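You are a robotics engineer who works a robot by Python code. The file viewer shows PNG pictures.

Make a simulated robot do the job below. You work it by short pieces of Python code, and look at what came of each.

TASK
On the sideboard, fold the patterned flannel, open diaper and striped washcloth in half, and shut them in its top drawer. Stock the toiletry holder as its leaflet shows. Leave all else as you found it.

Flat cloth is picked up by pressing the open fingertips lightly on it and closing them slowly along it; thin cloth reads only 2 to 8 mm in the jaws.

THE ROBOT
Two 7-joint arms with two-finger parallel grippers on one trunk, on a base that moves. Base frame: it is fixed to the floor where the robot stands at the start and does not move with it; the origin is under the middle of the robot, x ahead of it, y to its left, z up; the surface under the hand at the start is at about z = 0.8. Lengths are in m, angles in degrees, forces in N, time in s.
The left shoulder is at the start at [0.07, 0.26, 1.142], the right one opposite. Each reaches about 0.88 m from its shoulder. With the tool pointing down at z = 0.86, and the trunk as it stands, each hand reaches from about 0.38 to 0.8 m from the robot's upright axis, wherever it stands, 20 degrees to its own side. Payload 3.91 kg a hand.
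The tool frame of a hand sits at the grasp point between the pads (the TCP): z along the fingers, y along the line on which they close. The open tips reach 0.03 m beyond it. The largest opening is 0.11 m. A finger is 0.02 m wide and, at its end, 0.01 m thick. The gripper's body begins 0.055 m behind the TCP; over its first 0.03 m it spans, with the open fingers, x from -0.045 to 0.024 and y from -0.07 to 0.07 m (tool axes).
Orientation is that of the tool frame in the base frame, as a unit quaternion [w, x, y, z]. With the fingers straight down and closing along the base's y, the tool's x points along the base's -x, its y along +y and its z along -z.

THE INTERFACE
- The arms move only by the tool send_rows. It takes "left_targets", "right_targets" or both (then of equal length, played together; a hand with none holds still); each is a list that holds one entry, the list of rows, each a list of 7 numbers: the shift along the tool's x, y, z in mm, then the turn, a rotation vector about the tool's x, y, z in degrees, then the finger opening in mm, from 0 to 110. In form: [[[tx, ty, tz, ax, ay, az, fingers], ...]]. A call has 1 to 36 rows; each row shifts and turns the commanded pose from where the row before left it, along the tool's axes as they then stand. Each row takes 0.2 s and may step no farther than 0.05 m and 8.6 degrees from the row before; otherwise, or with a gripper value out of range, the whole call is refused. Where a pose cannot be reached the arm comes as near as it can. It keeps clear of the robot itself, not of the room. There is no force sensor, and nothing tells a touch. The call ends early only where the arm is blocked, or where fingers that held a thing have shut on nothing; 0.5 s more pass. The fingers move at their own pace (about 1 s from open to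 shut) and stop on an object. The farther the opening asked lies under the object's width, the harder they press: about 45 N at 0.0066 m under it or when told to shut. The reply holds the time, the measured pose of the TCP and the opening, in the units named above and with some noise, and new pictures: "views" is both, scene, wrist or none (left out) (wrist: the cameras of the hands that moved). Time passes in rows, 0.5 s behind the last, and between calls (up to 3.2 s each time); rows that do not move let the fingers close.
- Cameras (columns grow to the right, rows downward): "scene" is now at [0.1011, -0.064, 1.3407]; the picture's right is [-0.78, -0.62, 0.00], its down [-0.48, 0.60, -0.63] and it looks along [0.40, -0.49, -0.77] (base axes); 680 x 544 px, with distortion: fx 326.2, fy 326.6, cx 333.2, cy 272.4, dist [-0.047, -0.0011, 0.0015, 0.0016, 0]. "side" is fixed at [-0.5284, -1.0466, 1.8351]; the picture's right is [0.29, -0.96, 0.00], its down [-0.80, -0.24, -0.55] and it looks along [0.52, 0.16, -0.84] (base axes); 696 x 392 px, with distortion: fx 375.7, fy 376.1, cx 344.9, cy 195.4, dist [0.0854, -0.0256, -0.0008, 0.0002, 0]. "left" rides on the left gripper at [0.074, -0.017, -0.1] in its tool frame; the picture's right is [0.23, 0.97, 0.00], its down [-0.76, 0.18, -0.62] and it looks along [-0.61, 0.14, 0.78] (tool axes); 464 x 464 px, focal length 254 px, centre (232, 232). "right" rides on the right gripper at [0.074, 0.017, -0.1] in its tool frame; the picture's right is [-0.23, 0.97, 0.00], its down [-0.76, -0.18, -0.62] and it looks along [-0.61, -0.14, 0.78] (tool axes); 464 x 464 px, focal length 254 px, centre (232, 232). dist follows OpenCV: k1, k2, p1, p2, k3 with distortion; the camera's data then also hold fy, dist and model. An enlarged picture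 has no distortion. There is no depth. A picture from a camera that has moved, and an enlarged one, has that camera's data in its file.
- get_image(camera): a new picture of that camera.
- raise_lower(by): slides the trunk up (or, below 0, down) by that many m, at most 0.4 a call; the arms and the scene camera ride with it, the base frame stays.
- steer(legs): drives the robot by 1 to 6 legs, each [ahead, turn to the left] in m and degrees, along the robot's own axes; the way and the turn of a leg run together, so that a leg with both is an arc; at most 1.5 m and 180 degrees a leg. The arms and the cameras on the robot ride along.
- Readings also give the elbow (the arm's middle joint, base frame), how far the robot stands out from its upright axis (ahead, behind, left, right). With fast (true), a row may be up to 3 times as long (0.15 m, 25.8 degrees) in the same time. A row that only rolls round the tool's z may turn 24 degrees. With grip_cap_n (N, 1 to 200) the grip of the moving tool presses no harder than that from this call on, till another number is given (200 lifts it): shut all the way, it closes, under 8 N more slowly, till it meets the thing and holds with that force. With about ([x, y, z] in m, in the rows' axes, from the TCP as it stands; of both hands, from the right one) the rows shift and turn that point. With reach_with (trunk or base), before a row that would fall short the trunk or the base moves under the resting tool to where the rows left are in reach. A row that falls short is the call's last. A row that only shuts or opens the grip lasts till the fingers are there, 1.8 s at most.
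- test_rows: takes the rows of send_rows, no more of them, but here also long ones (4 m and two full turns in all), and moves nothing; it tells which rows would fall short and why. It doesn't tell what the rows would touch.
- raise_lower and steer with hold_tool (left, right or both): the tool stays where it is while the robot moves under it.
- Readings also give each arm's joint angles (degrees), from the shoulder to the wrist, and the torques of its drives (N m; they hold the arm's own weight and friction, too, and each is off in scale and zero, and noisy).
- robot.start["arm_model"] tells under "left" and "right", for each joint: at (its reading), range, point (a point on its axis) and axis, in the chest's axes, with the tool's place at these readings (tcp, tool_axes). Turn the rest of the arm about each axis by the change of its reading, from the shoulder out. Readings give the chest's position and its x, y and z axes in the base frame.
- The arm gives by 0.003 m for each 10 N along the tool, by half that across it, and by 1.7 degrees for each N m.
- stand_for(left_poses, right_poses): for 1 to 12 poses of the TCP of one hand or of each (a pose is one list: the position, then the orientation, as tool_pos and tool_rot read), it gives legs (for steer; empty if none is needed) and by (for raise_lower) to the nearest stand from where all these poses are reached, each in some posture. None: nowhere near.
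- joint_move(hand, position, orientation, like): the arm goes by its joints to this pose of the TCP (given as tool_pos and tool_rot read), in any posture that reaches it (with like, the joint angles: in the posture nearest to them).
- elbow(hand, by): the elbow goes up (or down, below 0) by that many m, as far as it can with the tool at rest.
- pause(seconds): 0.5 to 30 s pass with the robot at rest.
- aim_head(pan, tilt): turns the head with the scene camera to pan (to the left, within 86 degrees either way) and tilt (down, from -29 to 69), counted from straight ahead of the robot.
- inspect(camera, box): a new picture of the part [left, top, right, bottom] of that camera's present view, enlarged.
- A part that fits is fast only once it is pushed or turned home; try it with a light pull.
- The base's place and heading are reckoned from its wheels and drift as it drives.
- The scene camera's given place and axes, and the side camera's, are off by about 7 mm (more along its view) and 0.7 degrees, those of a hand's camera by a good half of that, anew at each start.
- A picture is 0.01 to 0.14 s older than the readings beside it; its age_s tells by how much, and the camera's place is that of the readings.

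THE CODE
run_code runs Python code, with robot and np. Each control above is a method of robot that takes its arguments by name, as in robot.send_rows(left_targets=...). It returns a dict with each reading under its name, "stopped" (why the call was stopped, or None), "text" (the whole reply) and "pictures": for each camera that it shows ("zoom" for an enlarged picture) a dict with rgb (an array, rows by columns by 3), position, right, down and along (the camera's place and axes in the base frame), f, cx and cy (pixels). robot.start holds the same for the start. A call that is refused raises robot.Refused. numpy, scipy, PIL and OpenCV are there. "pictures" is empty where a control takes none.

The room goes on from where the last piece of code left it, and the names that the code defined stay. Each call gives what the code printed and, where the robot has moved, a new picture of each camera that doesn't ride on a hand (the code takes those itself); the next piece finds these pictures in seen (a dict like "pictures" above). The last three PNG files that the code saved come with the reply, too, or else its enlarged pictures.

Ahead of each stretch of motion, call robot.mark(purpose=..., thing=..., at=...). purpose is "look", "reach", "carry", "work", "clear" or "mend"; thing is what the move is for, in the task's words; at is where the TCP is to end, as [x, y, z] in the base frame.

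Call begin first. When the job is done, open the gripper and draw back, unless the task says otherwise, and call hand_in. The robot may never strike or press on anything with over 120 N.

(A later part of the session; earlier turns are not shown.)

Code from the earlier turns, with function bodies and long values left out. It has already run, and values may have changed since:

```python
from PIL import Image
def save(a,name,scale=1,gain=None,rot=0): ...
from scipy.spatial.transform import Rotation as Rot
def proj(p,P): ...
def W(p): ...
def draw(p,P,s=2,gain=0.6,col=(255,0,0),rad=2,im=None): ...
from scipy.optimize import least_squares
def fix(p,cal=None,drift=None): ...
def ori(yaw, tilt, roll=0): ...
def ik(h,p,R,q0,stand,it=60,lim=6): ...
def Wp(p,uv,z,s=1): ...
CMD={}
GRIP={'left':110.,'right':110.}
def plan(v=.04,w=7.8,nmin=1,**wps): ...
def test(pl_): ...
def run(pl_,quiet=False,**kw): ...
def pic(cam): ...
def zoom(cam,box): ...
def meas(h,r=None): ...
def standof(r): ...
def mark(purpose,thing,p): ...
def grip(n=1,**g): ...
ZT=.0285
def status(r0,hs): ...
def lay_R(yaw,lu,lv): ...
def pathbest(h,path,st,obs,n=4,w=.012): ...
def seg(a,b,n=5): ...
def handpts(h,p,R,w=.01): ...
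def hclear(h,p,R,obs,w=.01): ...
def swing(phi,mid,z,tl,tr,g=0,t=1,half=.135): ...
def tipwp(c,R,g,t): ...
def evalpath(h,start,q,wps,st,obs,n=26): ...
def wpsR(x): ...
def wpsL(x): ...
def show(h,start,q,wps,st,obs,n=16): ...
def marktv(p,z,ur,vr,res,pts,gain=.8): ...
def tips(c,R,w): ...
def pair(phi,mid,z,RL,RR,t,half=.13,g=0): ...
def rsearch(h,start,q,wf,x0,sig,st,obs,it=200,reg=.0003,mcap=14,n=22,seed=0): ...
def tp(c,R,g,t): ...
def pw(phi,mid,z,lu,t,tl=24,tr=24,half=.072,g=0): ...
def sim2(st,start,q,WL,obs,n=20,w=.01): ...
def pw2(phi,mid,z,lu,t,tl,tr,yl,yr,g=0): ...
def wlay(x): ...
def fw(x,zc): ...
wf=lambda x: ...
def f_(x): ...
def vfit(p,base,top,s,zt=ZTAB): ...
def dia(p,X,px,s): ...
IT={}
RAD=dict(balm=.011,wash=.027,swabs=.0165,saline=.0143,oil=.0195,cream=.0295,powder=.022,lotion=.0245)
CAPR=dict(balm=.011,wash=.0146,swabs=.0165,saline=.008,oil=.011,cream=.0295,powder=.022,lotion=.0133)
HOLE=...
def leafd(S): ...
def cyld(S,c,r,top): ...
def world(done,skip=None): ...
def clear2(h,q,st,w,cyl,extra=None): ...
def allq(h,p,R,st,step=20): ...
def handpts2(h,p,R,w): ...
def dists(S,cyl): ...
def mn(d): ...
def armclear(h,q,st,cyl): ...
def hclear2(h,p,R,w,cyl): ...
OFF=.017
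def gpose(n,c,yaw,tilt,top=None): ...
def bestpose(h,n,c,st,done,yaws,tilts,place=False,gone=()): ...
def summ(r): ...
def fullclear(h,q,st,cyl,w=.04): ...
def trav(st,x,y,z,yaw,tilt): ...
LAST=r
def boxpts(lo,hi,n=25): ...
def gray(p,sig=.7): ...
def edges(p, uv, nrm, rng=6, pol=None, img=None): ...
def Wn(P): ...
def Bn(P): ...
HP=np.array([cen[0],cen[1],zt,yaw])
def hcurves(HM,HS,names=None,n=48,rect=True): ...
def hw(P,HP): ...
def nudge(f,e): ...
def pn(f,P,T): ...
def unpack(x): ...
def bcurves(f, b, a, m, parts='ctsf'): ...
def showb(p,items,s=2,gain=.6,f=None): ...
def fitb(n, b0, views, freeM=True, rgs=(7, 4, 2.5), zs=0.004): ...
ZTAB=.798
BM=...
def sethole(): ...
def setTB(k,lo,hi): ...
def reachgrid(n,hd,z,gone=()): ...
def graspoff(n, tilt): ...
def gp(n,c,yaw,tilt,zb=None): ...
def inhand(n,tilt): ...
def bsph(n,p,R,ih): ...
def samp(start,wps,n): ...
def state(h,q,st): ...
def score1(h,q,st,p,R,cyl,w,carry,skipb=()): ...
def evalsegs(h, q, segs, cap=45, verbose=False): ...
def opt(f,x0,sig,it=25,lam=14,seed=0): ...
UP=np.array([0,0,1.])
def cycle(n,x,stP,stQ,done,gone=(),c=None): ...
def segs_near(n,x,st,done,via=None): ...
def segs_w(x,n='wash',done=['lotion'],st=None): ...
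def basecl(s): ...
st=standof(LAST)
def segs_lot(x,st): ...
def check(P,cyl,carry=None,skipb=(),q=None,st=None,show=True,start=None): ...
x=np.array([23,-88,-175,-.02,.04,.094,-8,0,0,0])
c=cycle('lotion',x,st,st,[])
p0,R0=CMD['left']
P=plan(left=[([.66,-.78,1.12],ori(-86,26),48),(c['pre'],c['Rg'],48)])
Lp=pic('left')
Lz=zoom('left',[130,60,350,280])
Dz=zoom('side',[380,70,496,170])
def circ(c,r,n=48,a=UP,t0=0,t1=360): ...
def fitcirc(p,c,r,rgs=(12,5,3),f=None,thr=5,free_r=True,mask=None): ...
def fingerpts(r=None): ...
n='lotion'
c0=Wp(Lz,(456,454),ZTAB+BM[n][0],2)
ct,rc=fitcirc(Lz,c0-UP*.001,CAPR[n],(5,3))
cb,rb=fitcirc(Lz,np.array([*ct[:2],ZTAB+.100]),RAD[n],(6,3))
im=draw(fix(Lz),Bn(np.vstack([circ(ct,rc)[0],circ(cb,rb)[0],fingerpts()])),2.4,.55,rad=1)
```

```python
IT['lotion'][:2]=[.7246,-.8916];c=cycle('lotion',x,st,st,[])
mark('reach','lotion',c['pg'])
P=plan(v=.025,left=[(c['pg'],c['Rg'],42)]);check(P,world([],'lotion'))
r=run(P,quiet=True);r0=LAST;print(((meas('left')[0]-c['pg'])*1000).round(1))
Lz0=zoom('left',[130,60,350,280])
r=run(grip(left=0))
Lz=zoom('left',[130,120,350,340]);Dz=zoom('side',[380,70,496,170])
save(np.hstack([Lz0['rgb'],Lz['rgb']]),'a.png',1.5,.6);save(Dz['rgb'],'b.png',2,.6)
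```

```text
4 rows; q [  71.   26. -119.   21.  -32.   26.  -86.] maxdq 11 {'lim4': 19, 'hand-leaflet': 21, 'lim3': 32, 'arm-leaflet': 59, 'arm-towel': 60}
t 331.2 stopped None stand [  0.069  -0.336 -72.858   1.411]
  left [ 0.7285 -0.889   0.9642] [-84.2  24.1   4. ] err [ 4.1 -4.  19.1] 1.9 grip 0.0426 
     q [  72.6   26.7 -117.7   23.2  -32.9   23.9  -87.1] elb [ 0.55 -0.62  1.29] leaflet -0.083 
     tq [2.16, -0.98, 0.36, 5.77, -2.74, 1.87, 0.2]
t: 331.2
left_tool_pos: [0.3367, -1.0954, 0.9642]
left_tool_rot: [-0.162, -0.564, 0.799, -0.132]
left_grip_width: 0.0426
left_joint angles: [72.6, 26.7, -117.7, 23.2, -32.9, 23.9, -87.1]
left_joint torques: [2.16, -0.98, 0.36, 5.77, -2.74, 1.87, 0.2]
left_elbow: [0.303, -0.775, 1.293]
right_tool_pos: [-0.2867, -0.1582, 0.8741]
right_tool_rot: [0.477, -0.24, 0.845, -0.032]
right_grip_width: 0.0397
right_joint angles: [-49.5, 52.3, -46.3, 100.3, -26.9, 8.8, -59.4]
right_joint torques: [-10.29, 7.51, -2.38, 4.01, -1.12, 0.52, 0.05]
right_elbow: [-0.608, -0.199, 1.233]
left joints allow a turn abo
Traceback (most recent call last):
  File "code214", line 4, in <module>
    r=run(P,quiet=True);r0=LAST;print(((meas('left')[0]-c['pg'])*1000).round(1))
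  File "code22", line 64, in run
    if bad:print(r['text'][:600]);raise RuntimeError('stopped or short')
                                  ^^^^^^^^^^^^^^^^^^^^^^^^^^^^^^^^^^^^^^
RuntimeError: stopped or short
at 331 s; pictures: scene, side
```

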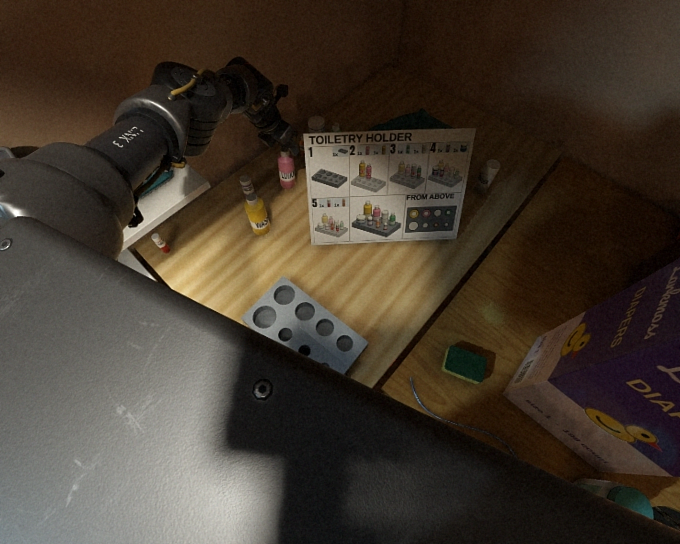

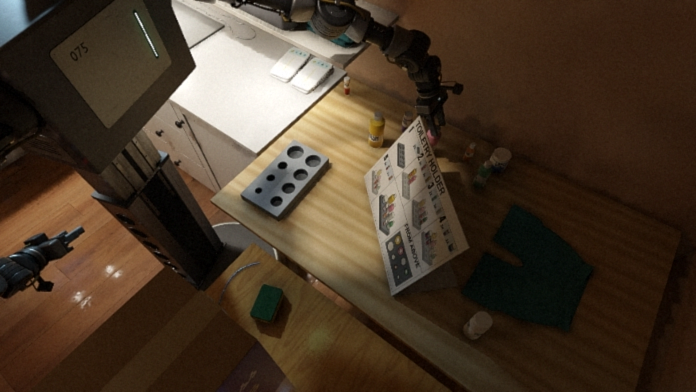

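```python
Lp=pic('left');Dz=zoom('side',[380,70,496,170]);Sz=zoom('scene',[220,70,340,210])
save(Lp['rgb'],'a.png',2,.6);save(Dz['rgb'],'b.png',2,.6);save(Sz['rgb'],'c.png',2,.6);print(LAST['text'])
```

```text
t: 331.2
left_tool_pos: [0.3367, -1.0954, 0.9642]
left_tool_rot: [-0.162, -0.564, 0.799, -0.132]
left_grip_width: 0.0426
left_joint angles: [72.6, 26.7, -117.7, 23.2, -32.9, 23.9, -87.1]
left_joint torques: [2.16, -0.98, 0.36, 5.77, -2.74, 1.87, 0.2]
left_elbow: [0.303, -0.775, 1.293]
right_tool_pos: [-0.2867, -0.1582, 0.8741]
right_tool_rot: [0.477, -0.24, 0.845, -0.032]
right_grip_width: 0.0397
right_joint angles: [-49.5, 52.3, -46.3, 100.3, -26.9, 8.8, -59.4]
right_joint torques: [-10.29, 7.51, -2.38, 4.01, -1.12, 0.52, 0.05]
right_elbow: [-0.608, -0.199, 1.233]
left joints allow a turn about the tool's z of: [110.0, -260.0]
trunk travel left (down, up): [-0.92, 0.02]
robot x, y, heading: [-0.067, -0.3425, -94.3]
stands out: [0.76, 0.28, 0.53, 0.63]
chest position: [-0.0746, -0.3397, 1.4111]
chest axes: [[-0.0757, -0.9971, 0.0039], [0.9971, -0.0757, 0.0025], [-0.0022, 0.0041, 1.0]]
head pan, tilt: [25.0, 62.0]
at 331 s; pictures: a.png, b.png, c.png
```

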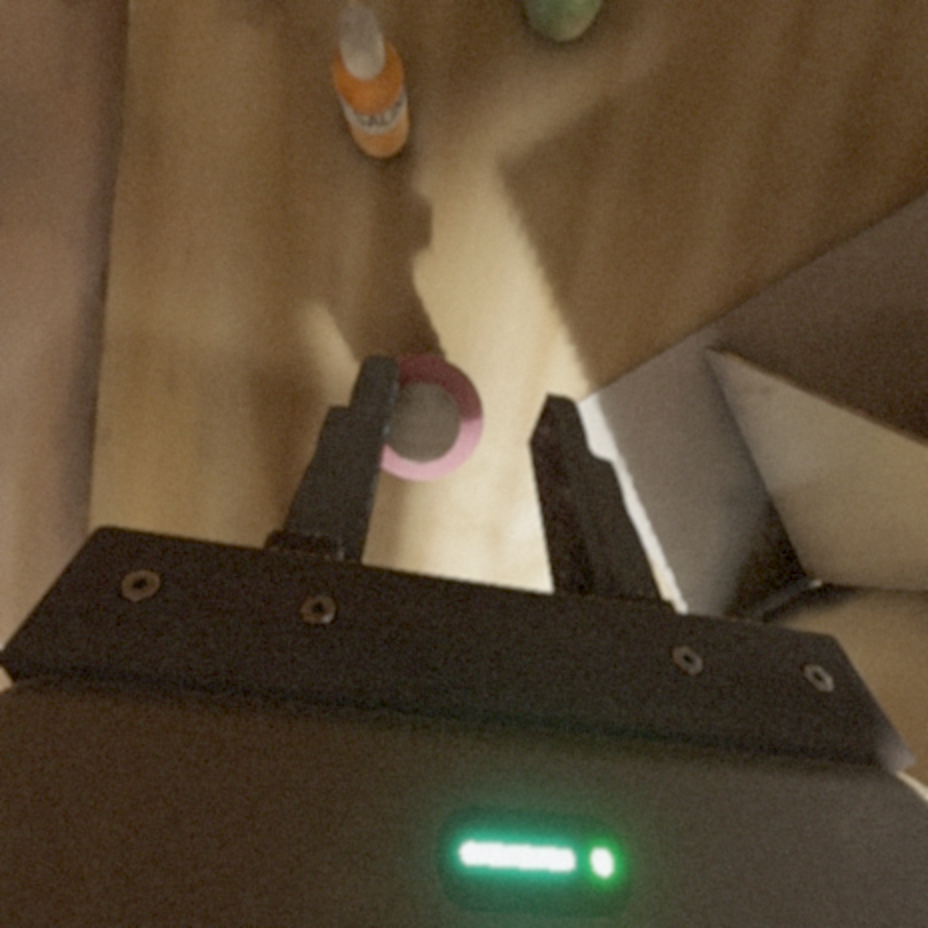

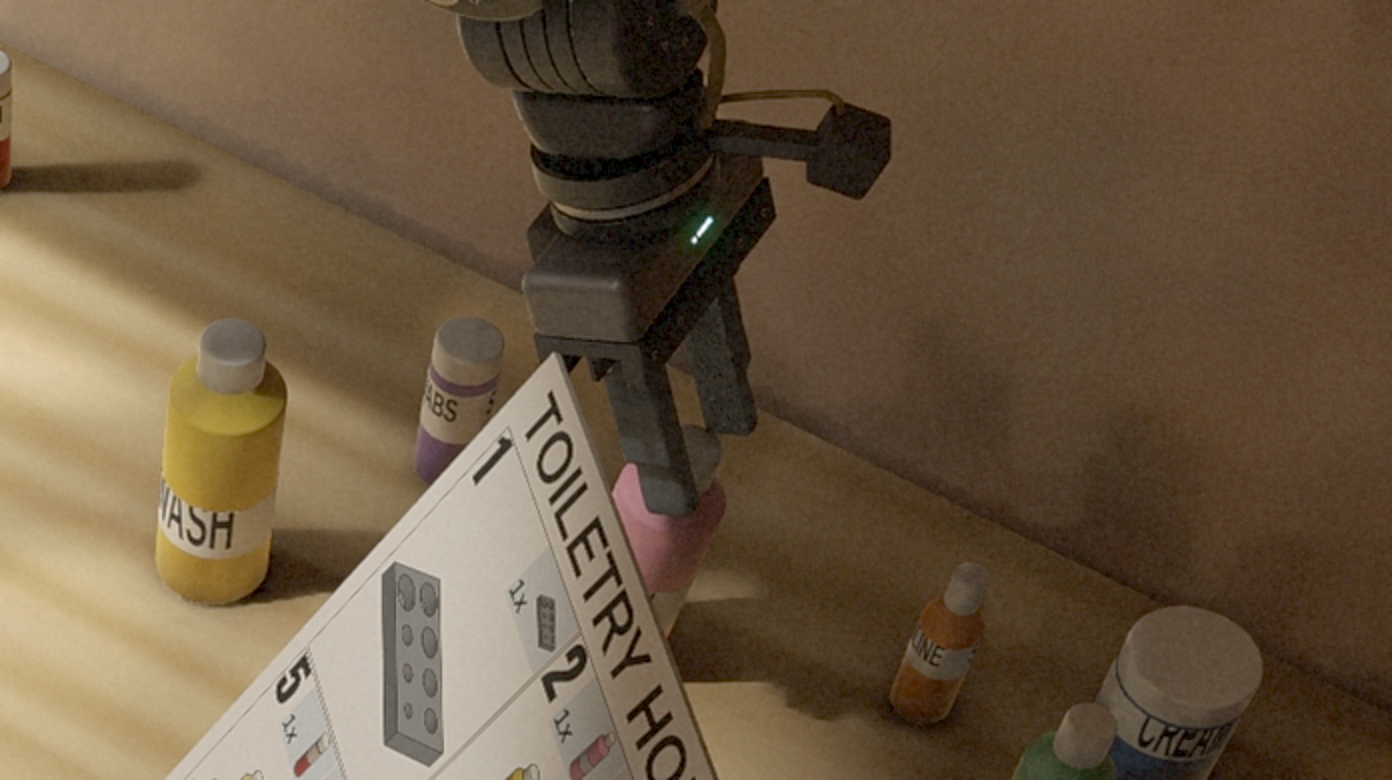

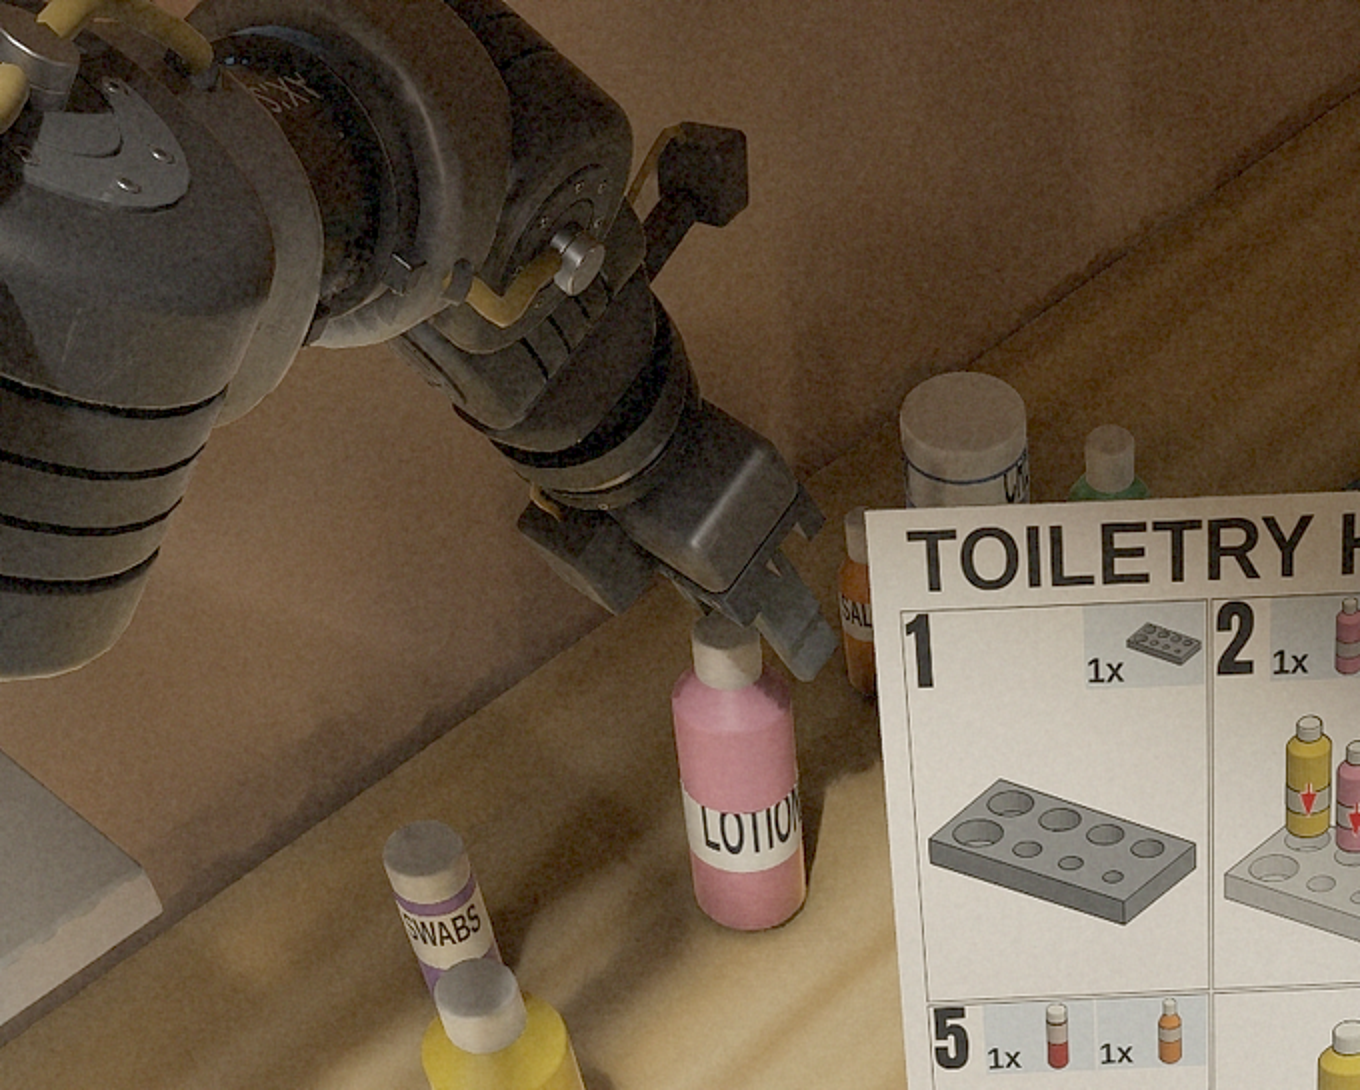

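```python
st=standof(LAST);st[:2]=[.074,-.34];qL=np.array(LAST['left_joint angles'])
print(Wp(Lp,(422,422),ZTAB+.133,2))
for tl,yw in((23,-88),(28,-88),(32,-88),(32,-80),(36,-88),(36,-80),(40,-85)):
    pg,Rg=gp('lotion',(.737,-.893),yw,tl)
    P=plan(v=.01,left=[(pg+UP*.04,Rg,56),(pg,Rg,56)]);print(tl,yw,end=' ');check(P,world([],'lotion'),q=qL,st=st)
```

```text
[ 0.7415 -0.8903  0.931 ]
23 -88 10 rows; q [  69.   22. -131.   12.  -23.   37.  -76.] maxdq 6 {'lim4': 10, 'hand-leaflet': 21, 'arm-leaflet': 60, 'arm-towel': 61}
28 -88 10 rows; q [  70.   30. -113.   26.  -28.   22.  -88.] maxdq 5 {'lim4': 20, 'hand-leaflet': 21, 'lim3': 34, 'arm-towel': 42, 'arm-leaflet': 60}
32 -88 10 rows; q [  69.   34. -110.   34.  -24.   17.  -89.] maxdq 6 {'lim4': 20, 'hand-leaflet': 21, 'arm-towel': 25, 'lim3': 35, 'arm-leaflet': 60}
32 -80 10 rows; q [  69.   36. -108.   39.  -25.    8.  -82.] maxdq 8 {'lim4': 21, 'hand-leaflet': 21, 'arm-towel': 25, 'lim3': 36, 'arm-leaflet': 59}
36 -88 10 rows; q [  67.   37. -108.   39.  -19.   14.  -89.] maxdq 7 {'arm-towel': 11, 'lim4': 21, 'hand-leaflet': 21, 'lim3': 35, 'arm-leaflet': 60}
36 -80 10 rows; q [  68.   38. -106.   44.  -20.    5.  -83.] maxdq 9 {'arm-towel': 12, 'lim4': 21, 'hand-leaflet': 21, 'lim3': 36, 'arm-leaflet': 59}
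40 -85 10 rows; q [  66.   40. -105.   44.  -14.    8.  -87.] maxdq 8 {'arm-towel': -1, 'lim4': 21, 'hand-leaflet': 21, 'lim3': 36, 'arm-leaflet': 60}
at 331 s; pictures: none, as the robot has not moved
```

```python
pg,Rg=gp('lotion',(.7405,-.891),-80,28);pre=pg-Rg[:,2]*.04+UP*.005;p0,R0=CMD['left']
mark('mend','lotion',pre)
P=plan(v=.009,w=2.5,left=[(p0+[.004,-.003,.022],R0,42.6,2.2),(p0+[.005,0,.035],R0,46,3.4),(pre,Rg,62,5.5)]);check(P,world([],'lotion'),st=st)
r=run(P)
Lz=zoom('left',[130,80,350,300]);Dz=zoom('side',[380,70,496,170])
save(Lz['rgb'],'a.png',2,.6);save(Dz['rgb'],'b.png',2,.6)
```

```text
9 rows; q [  76.   41. -108.   51.  -33.    5.  -81.] maxdq 7 {'lim4': 19, 'hand-leaflet': 21, 'lim3': 34, 'arm-leaflet': 59, 'arm-towel': 60}
t 333.5 stopped None stand [  0.074  -0.34  -72.958   1.411]
  left [ 0.7357 -0.8649  0.9855] [-80.4  28.1  -0.2] err [-0.1 -0.2  0.3] 0.3 grip 0.0603 
     q [  75.6   41.6 -108.2   50.9  -33.4    4.7  -80.8] elb [ 0.62 -0.56  1.33] leaflet -0.078 
     tq [23.07, 2.84, 6.03, -2.54, 0.99, 0.06, -0.08]
at 334 s; pictures: scene, side, a.png, b.png
```

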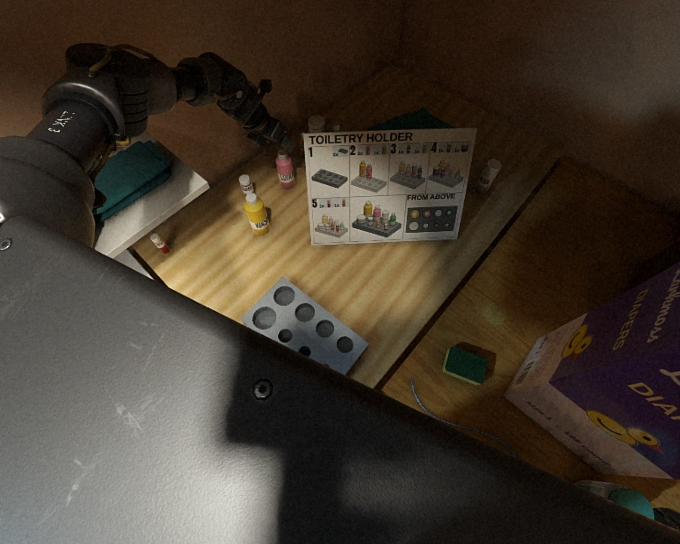

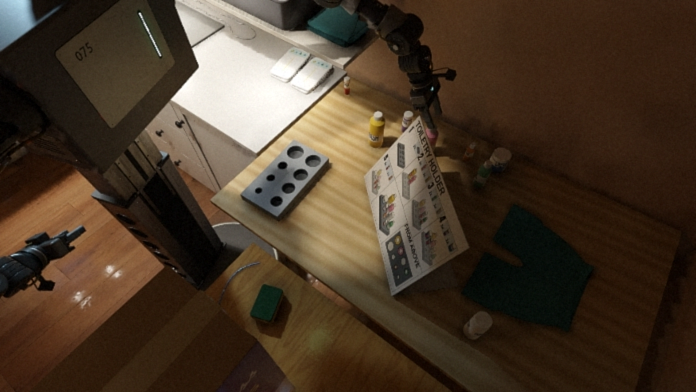

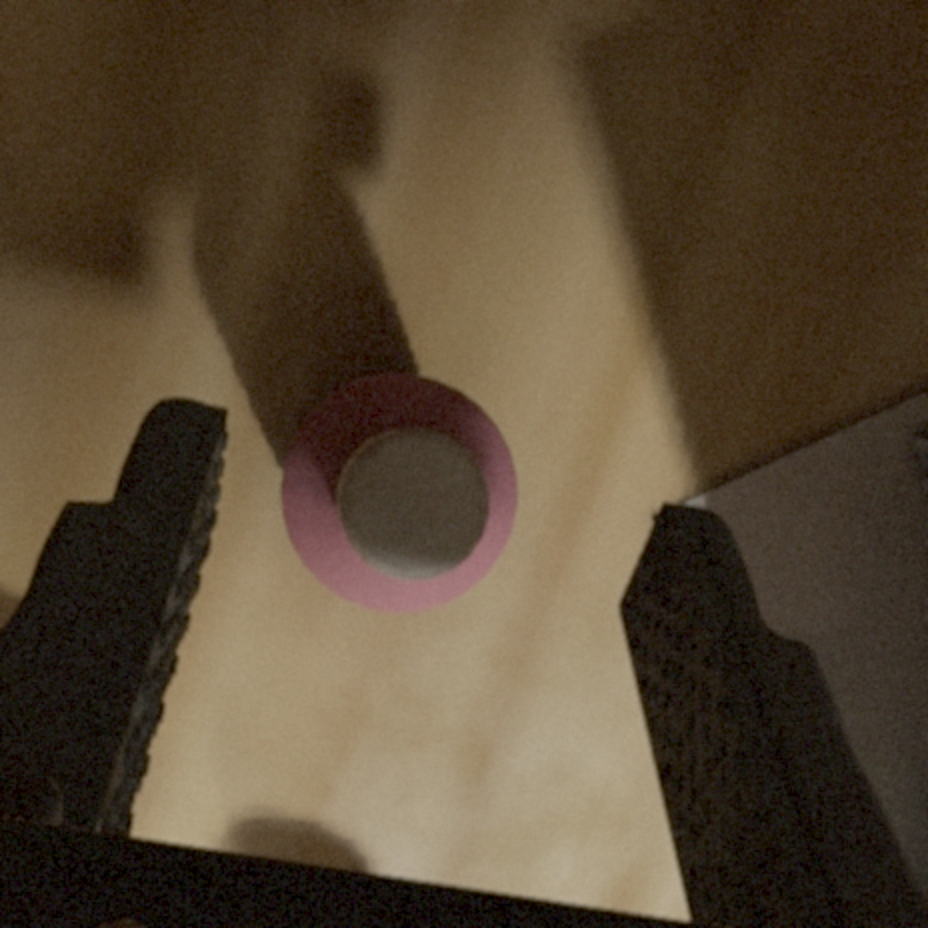

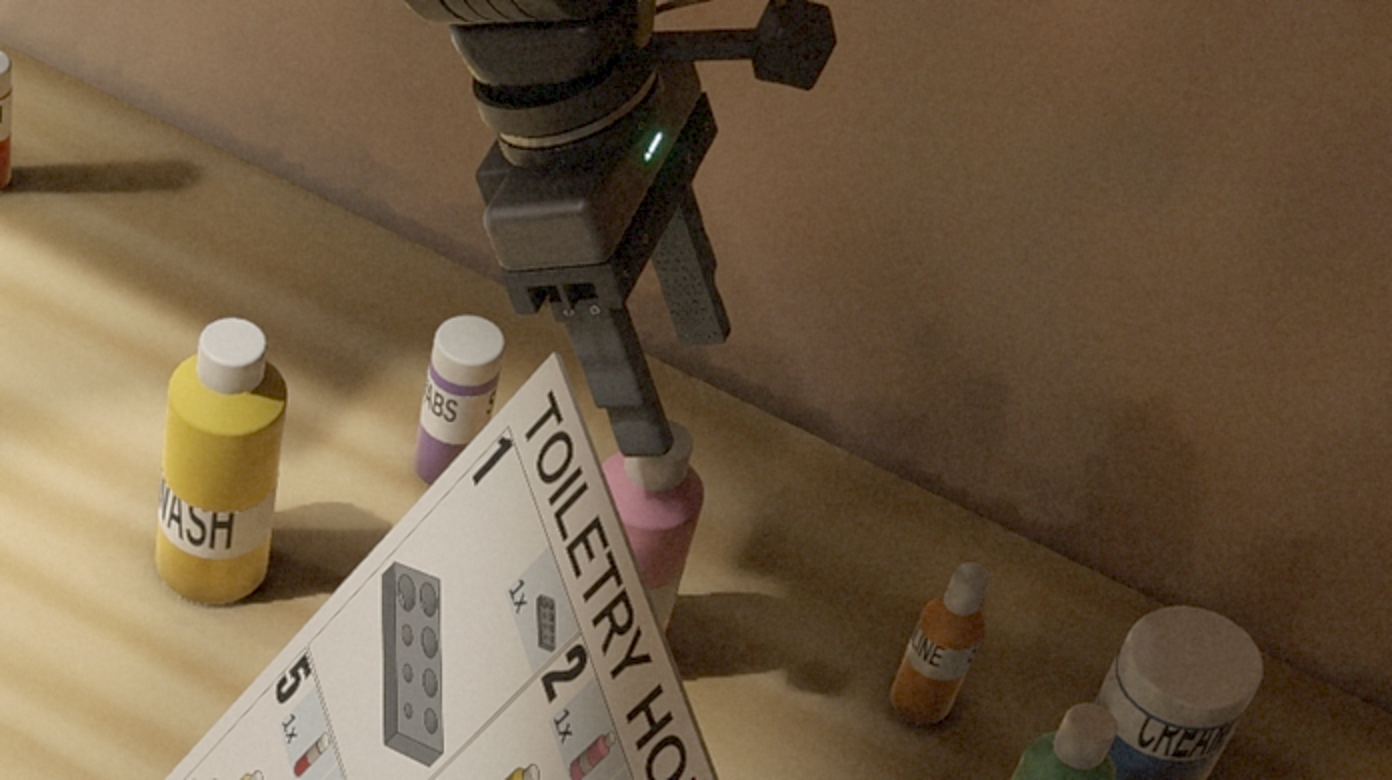

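```python
c0=Wp(Lz,(414,503),ZTAB+BM['lotion'][0],2);print(c0)
ct,rc=fitcirc(Lz,c0-UP*.001,CAPR['lotion'],(5,3));cb,rb=fitcirc(Lz,np.array([*ct[:2],ZTAB+.100]),RAD['lotion'],(6,3))
IT['lotion'][:2]=(ct[:2]+cb[:2])/2
st=standof(LAST);pg,Rg=gp('lotion',IT['lotion'][:2],-80,28);print(pg,CMD['left'][0])
P=plan(v=.009,left=[(pg,Rg,GRIP['left'])]);check(P,world([],'lotion'));test(P)
Sz=zoom('scene',[220,70,340,210]);save(Sz['rgb'],'a.png',1.5,.6)
```

```text
[ 0.7377 -0.8771  0.931 ]
  circle [ 0.7376 -0.8771] z 0.93 dia 25.9 n 53 med 0.48
  circle [ 0.737  -0.8766] z 0.898 dia 47.2 n 55 med 0.12
[ 0.7359 -0.869   0.9449] [ 0.7359 -0.8646  0.9852]
6 rows; q [  71.   37. -109.   41.  -29.    9.  -82.] maxdq 2 {'arm-towel': 32, 'hand-leaflet': 32, 'lim3': 38}
test: every row is in reach
at 334 s; pictures: scene, side, a.png
```

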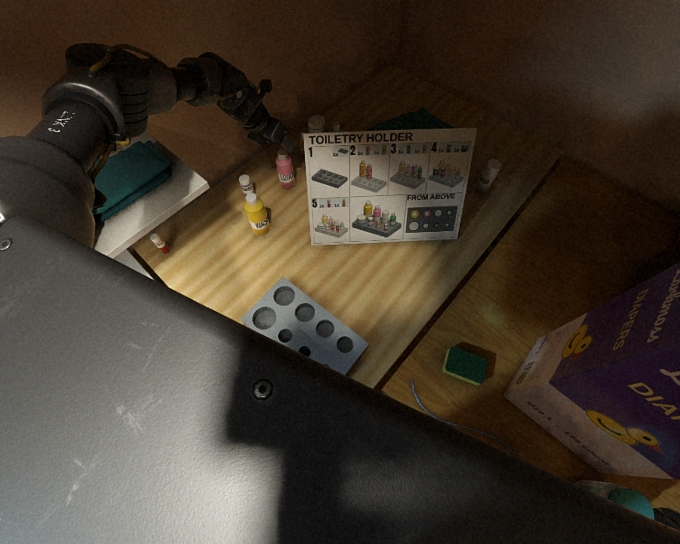

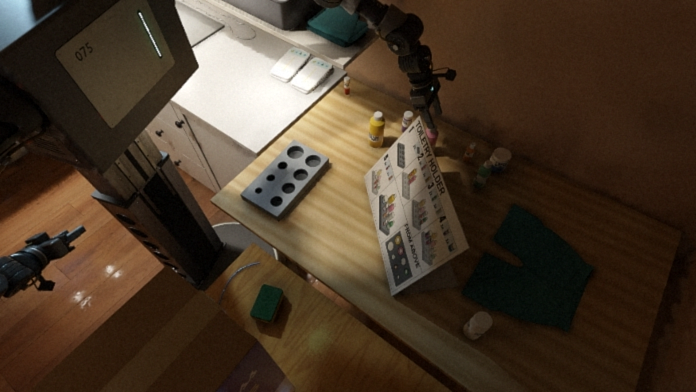

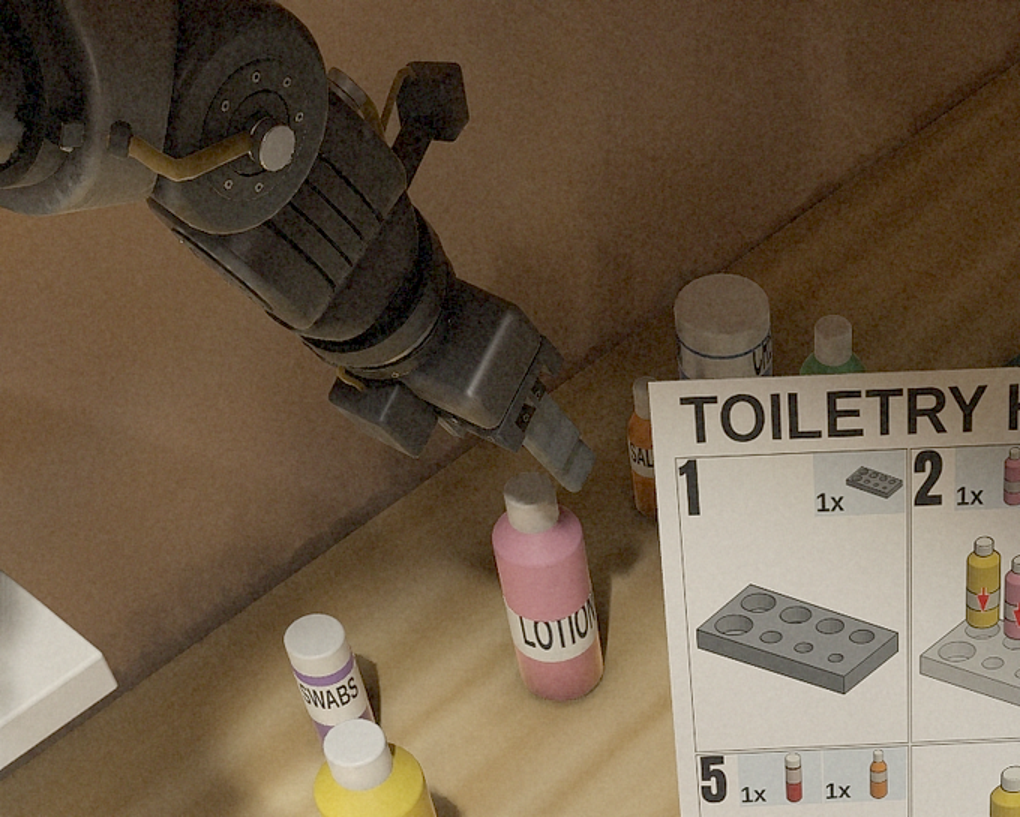

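```python
mark('reach','lotion',pg)
r0=LAST;r=run(P,quiet=True);status(r0,['left'])
Lz=zoom('left',[130,100,350,320]);Dz=zoom('side',[380,70,496,170])
p,R=meas('left');c0=p+R[:,2]*OFF;c0[2]=ZTAB+BM['lotion'][0]-.001
ct,rc=fitcirc(Lz,c0,CAPR['lotion'],(12,5,3));print('cap in tool',(R.T@(ct-p)*1000).round(1))
save(Lz['rgb'],'a.png',2,.6);save(Dz['rgb'],'b.png',2,.6)
```

```text
left tip [ 0.7372 -0.8739  0.9151] err [ 0.5  0.2 -0.2] dF [-0.9 -0.1 -0.3] grip 0.0603
  circle [ 0.7381 -0.8765] z 0.93 dia 26.4 n 46 med 0.47
cap in tool [ 0.  -0.4 16.7]
at 335 s; pictures: scene, side, a.png, b.png
```

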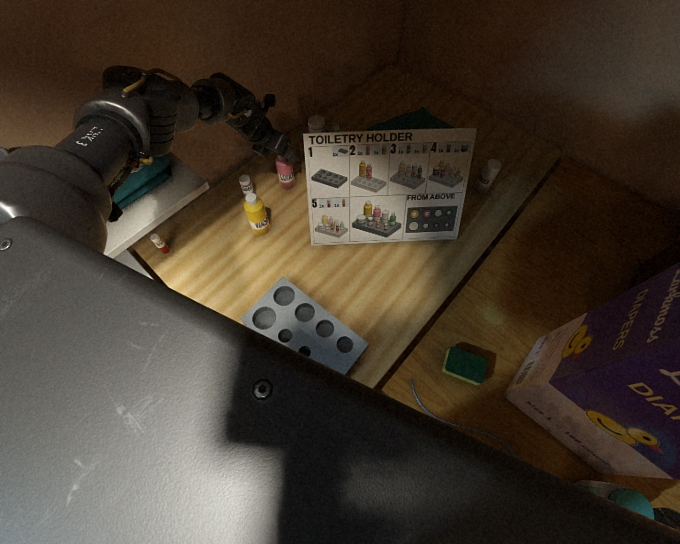

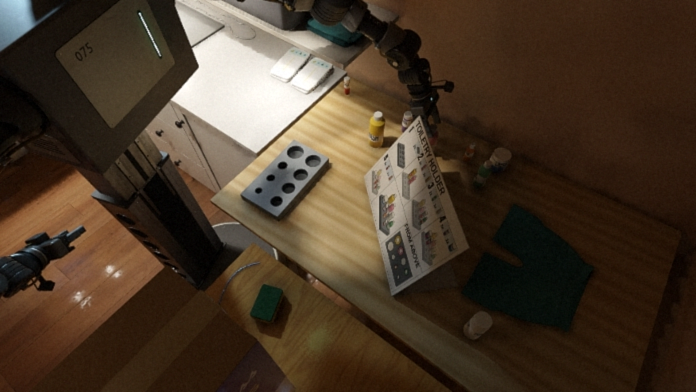

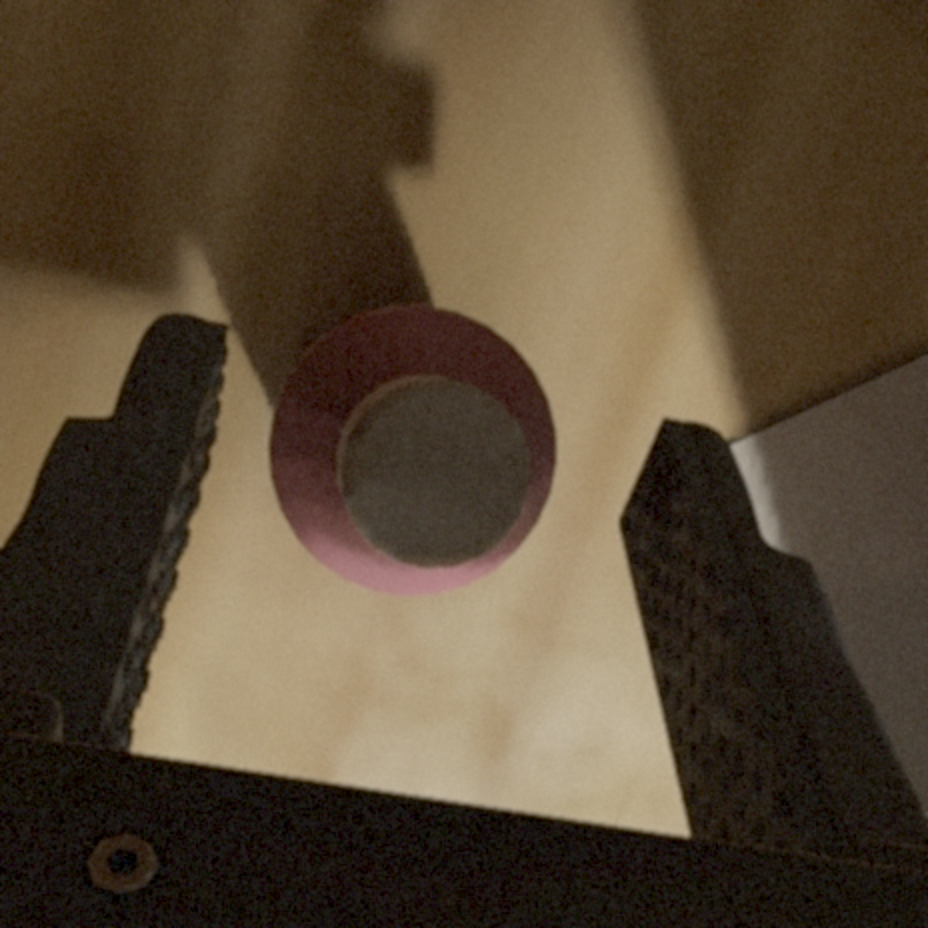

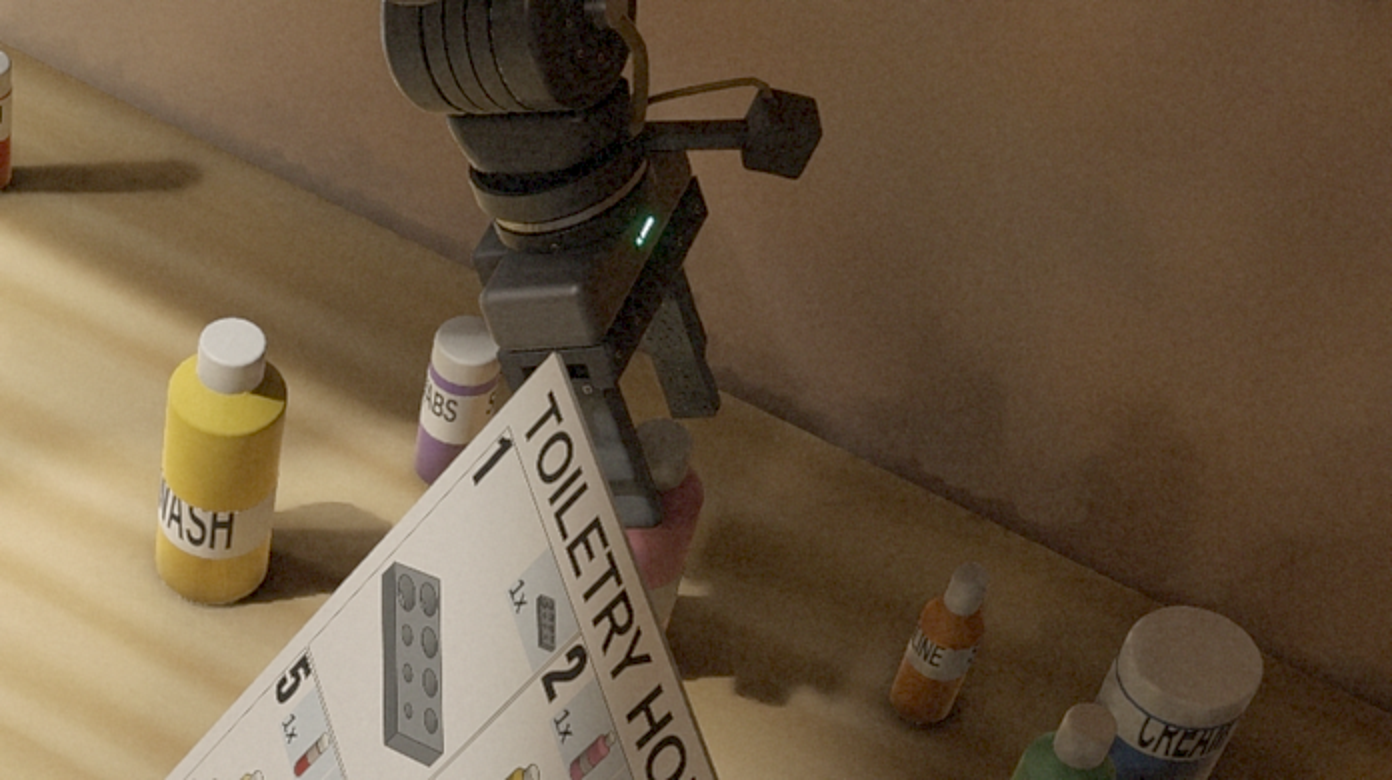

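```python
cb,rb=fitcirc(Lz,np.array([*ct[:2],ZTAB+.100]),RAD['lotion'],(6,3))
r=run(grip(left=0))
Lg=zoom('left',[130,100,350,320]);save(Lg['rgb'],'a.png',2,.6)
pG,RG=meas('left')
qL=np.array(LAST['left_joint angles']);ih=('lotion',inhand('lotion',28));cyl=world([],'lotion')
def seg_carry(x):
    p0,R0=state('left',qL,st);pq,Rq=gp('lotion',HOLE['lotion'],x[0],28,HP[2]+.006);b=dict(st=st,cyl=cyl)
    return [dict(b,name='carry',wps=[(p0+[0,.004,.035],R0),(x[1:4],ori(x[4],28)),(x[5:8],ori(x[8],28)),(pq+UP*.03,Rq)],w=.026,n=22,carry=ih,skipb=('tab',)),dict(b,name='insert',wps=[(pq-UP*.036,Rq)],w=.034,n=2)]
bx,bf=opt(lambda x:evalsegs('left',qL,seg_carry(x))[0],[-175,.70,-.80,1.11,-100,.52,-.68,1.10,-145],[6,.02,.02,.02,6,.02,.02,.02,6],it=16)
print(bx.round(3),bf);evalsegs('left',qL,seg_carry(bx),verbose=True)
```

```text
circle [ 0.7372 -0.8759] z 0.898 dia 47.0 n 59 med 0.13
t 335.9 stopped None stand [  0.074  -0.34  -72.958   1.411]
  left [ 0.7361 -0.8691  0.9455] [-80.4  28.2  -0.1] err [ 0.2 -0.1  0.6] 0.3 grip 0.025 
     q [  70.6   36.5 -108.7   40.3  -29.5    9.1  -82.3] elb [ 0.6  -0.58  1.29] leaflet -0.077 
     tq [23.24, 4.45, 4.41, -1.96, 0.58, -0.07, -0.01]
[-179.562    0.679   -0.797    1.057 -102.826    0.475   -0.711    1.11  -146.418] 7.952652261519044
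    carry [-72.96   1.41] [  81.   52. -118.  125.  -41.   -5. -134.] worst 50 arm-towel elb [ 0.69 -0.49  1.36]
    insert [-72.96   1.41] [  73.   49. -120.  116.  -35.   -7. -141.] worst 43 arm-shelf elb [ 0.67 -0.49  1.32]
at 336 s; pictures: scene, side, a.png
```

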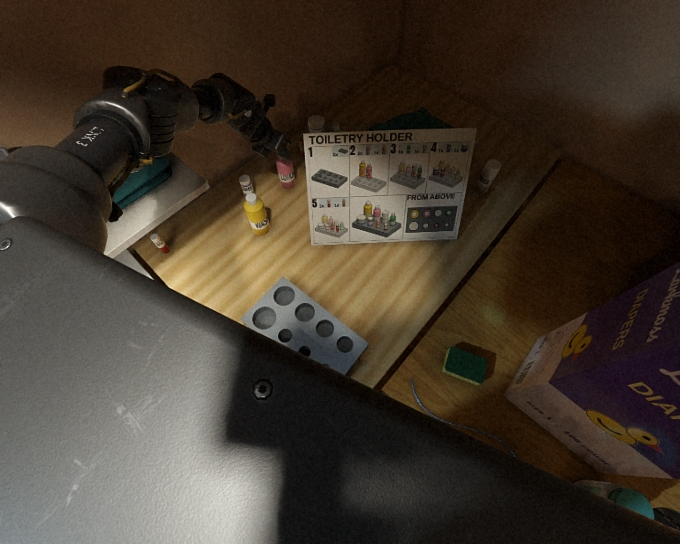

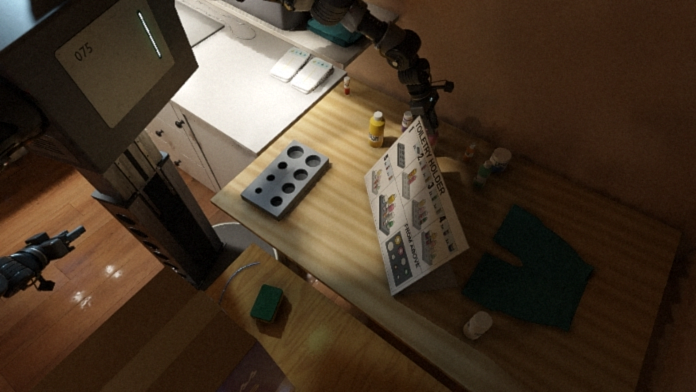

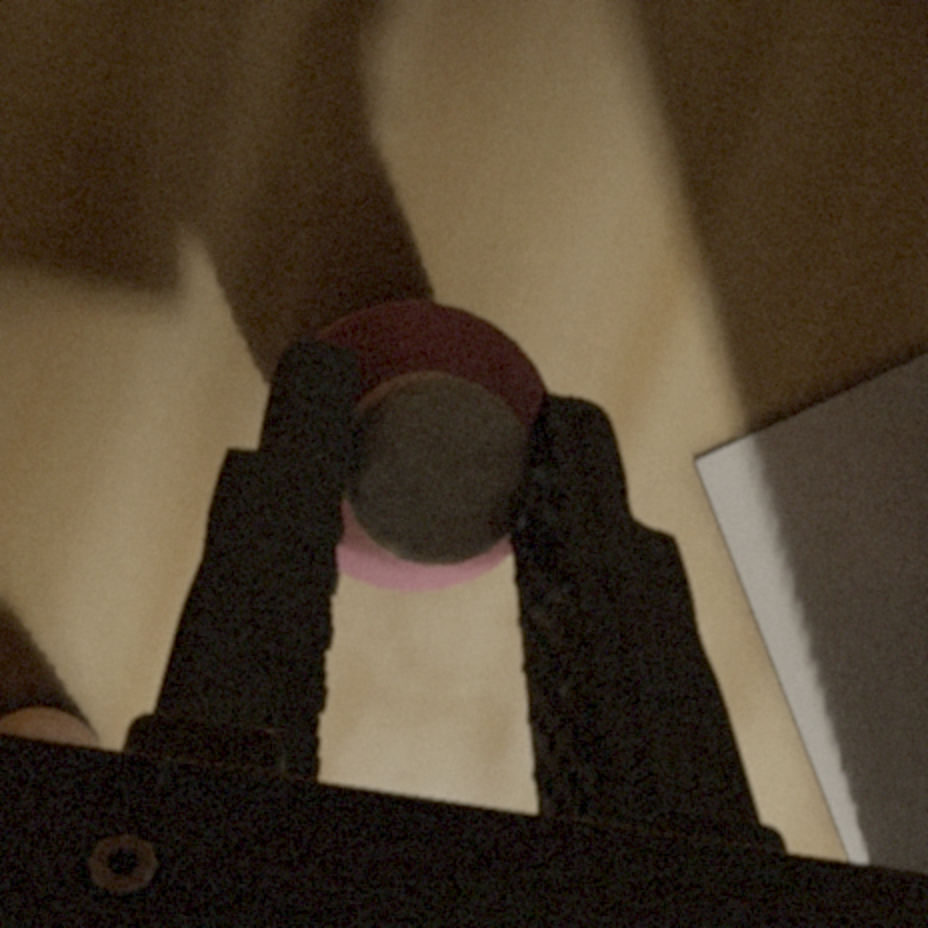

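```python
p0,R0=CMD['left'];pq,Rq=gp('lotion',HOLE['lotion'],-178,28,HP[2]+.012)
wp=[(p0+[0,.004,.04],R0,0),([.715,-.825,1.07],ori(-90,28),0),([.615,-.76,1.125],ori(-118,28),0),([.47,-.66,1.09],ori(-158,28),0),(pq+UP*.03,Rq,0),(pq,Rq,0)]
P=plan(v=.028,w=6,left=wp);check(P,cyl,ih,('tab',));print(pq)
```

```text
24 rows; q [  77.   52. -117.  122.  -40.   -7. -136.] maxdq 7 {'load-holder': 1, 'lim4': 16, 'hand-leaflet': 33, 'arm-towel': 35, 'lim5': 36, 'lim3': 38, 'load-leaflet': 43}
[ 0.3856 -0.5998  0.9925]
at 336 s; pictures: none, as the robot has not moved
```

```python
mark('carry','lotion',pq-UP*.04)
r=run(P)
def lookH(sb=[235,255,375,367],db=[225,110,345,230],lb=None):
    global Sz,Dz,Lp
    Sz=zoom('scene',sb);Dz=zoom('side',db);Lp=pic('left') if lb is None else zoom('left',lb)
    save(Sz['rgb'],'a.png',1.8,.7);save(Dz['rgb'],'b.png',1.8,.7);save(Lp['rgb'],'c.png',1.6,.6)
lookH()
```

```text
t 341.2 stopped None stand [  0.074  -0.34  -72.958   1.41 ]
  left [ 0.3856 -0.5996  0.9925] [-177.9   28.     0.3] err [0.  0.2 0. ] 0.2 grip 0.0248 
     q [  78.6   51.4 -119.5  122.5  -38.2   -6.8 -135.5] elb [ 0.66 -0.51  1.34] planter -0.003 
     tq [16.35, 2.6, 6.7, 5.05, 0.76, 0.47, 0.0]
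at 341 s; pictures: scene, side, a.png, b.png, c.png
```

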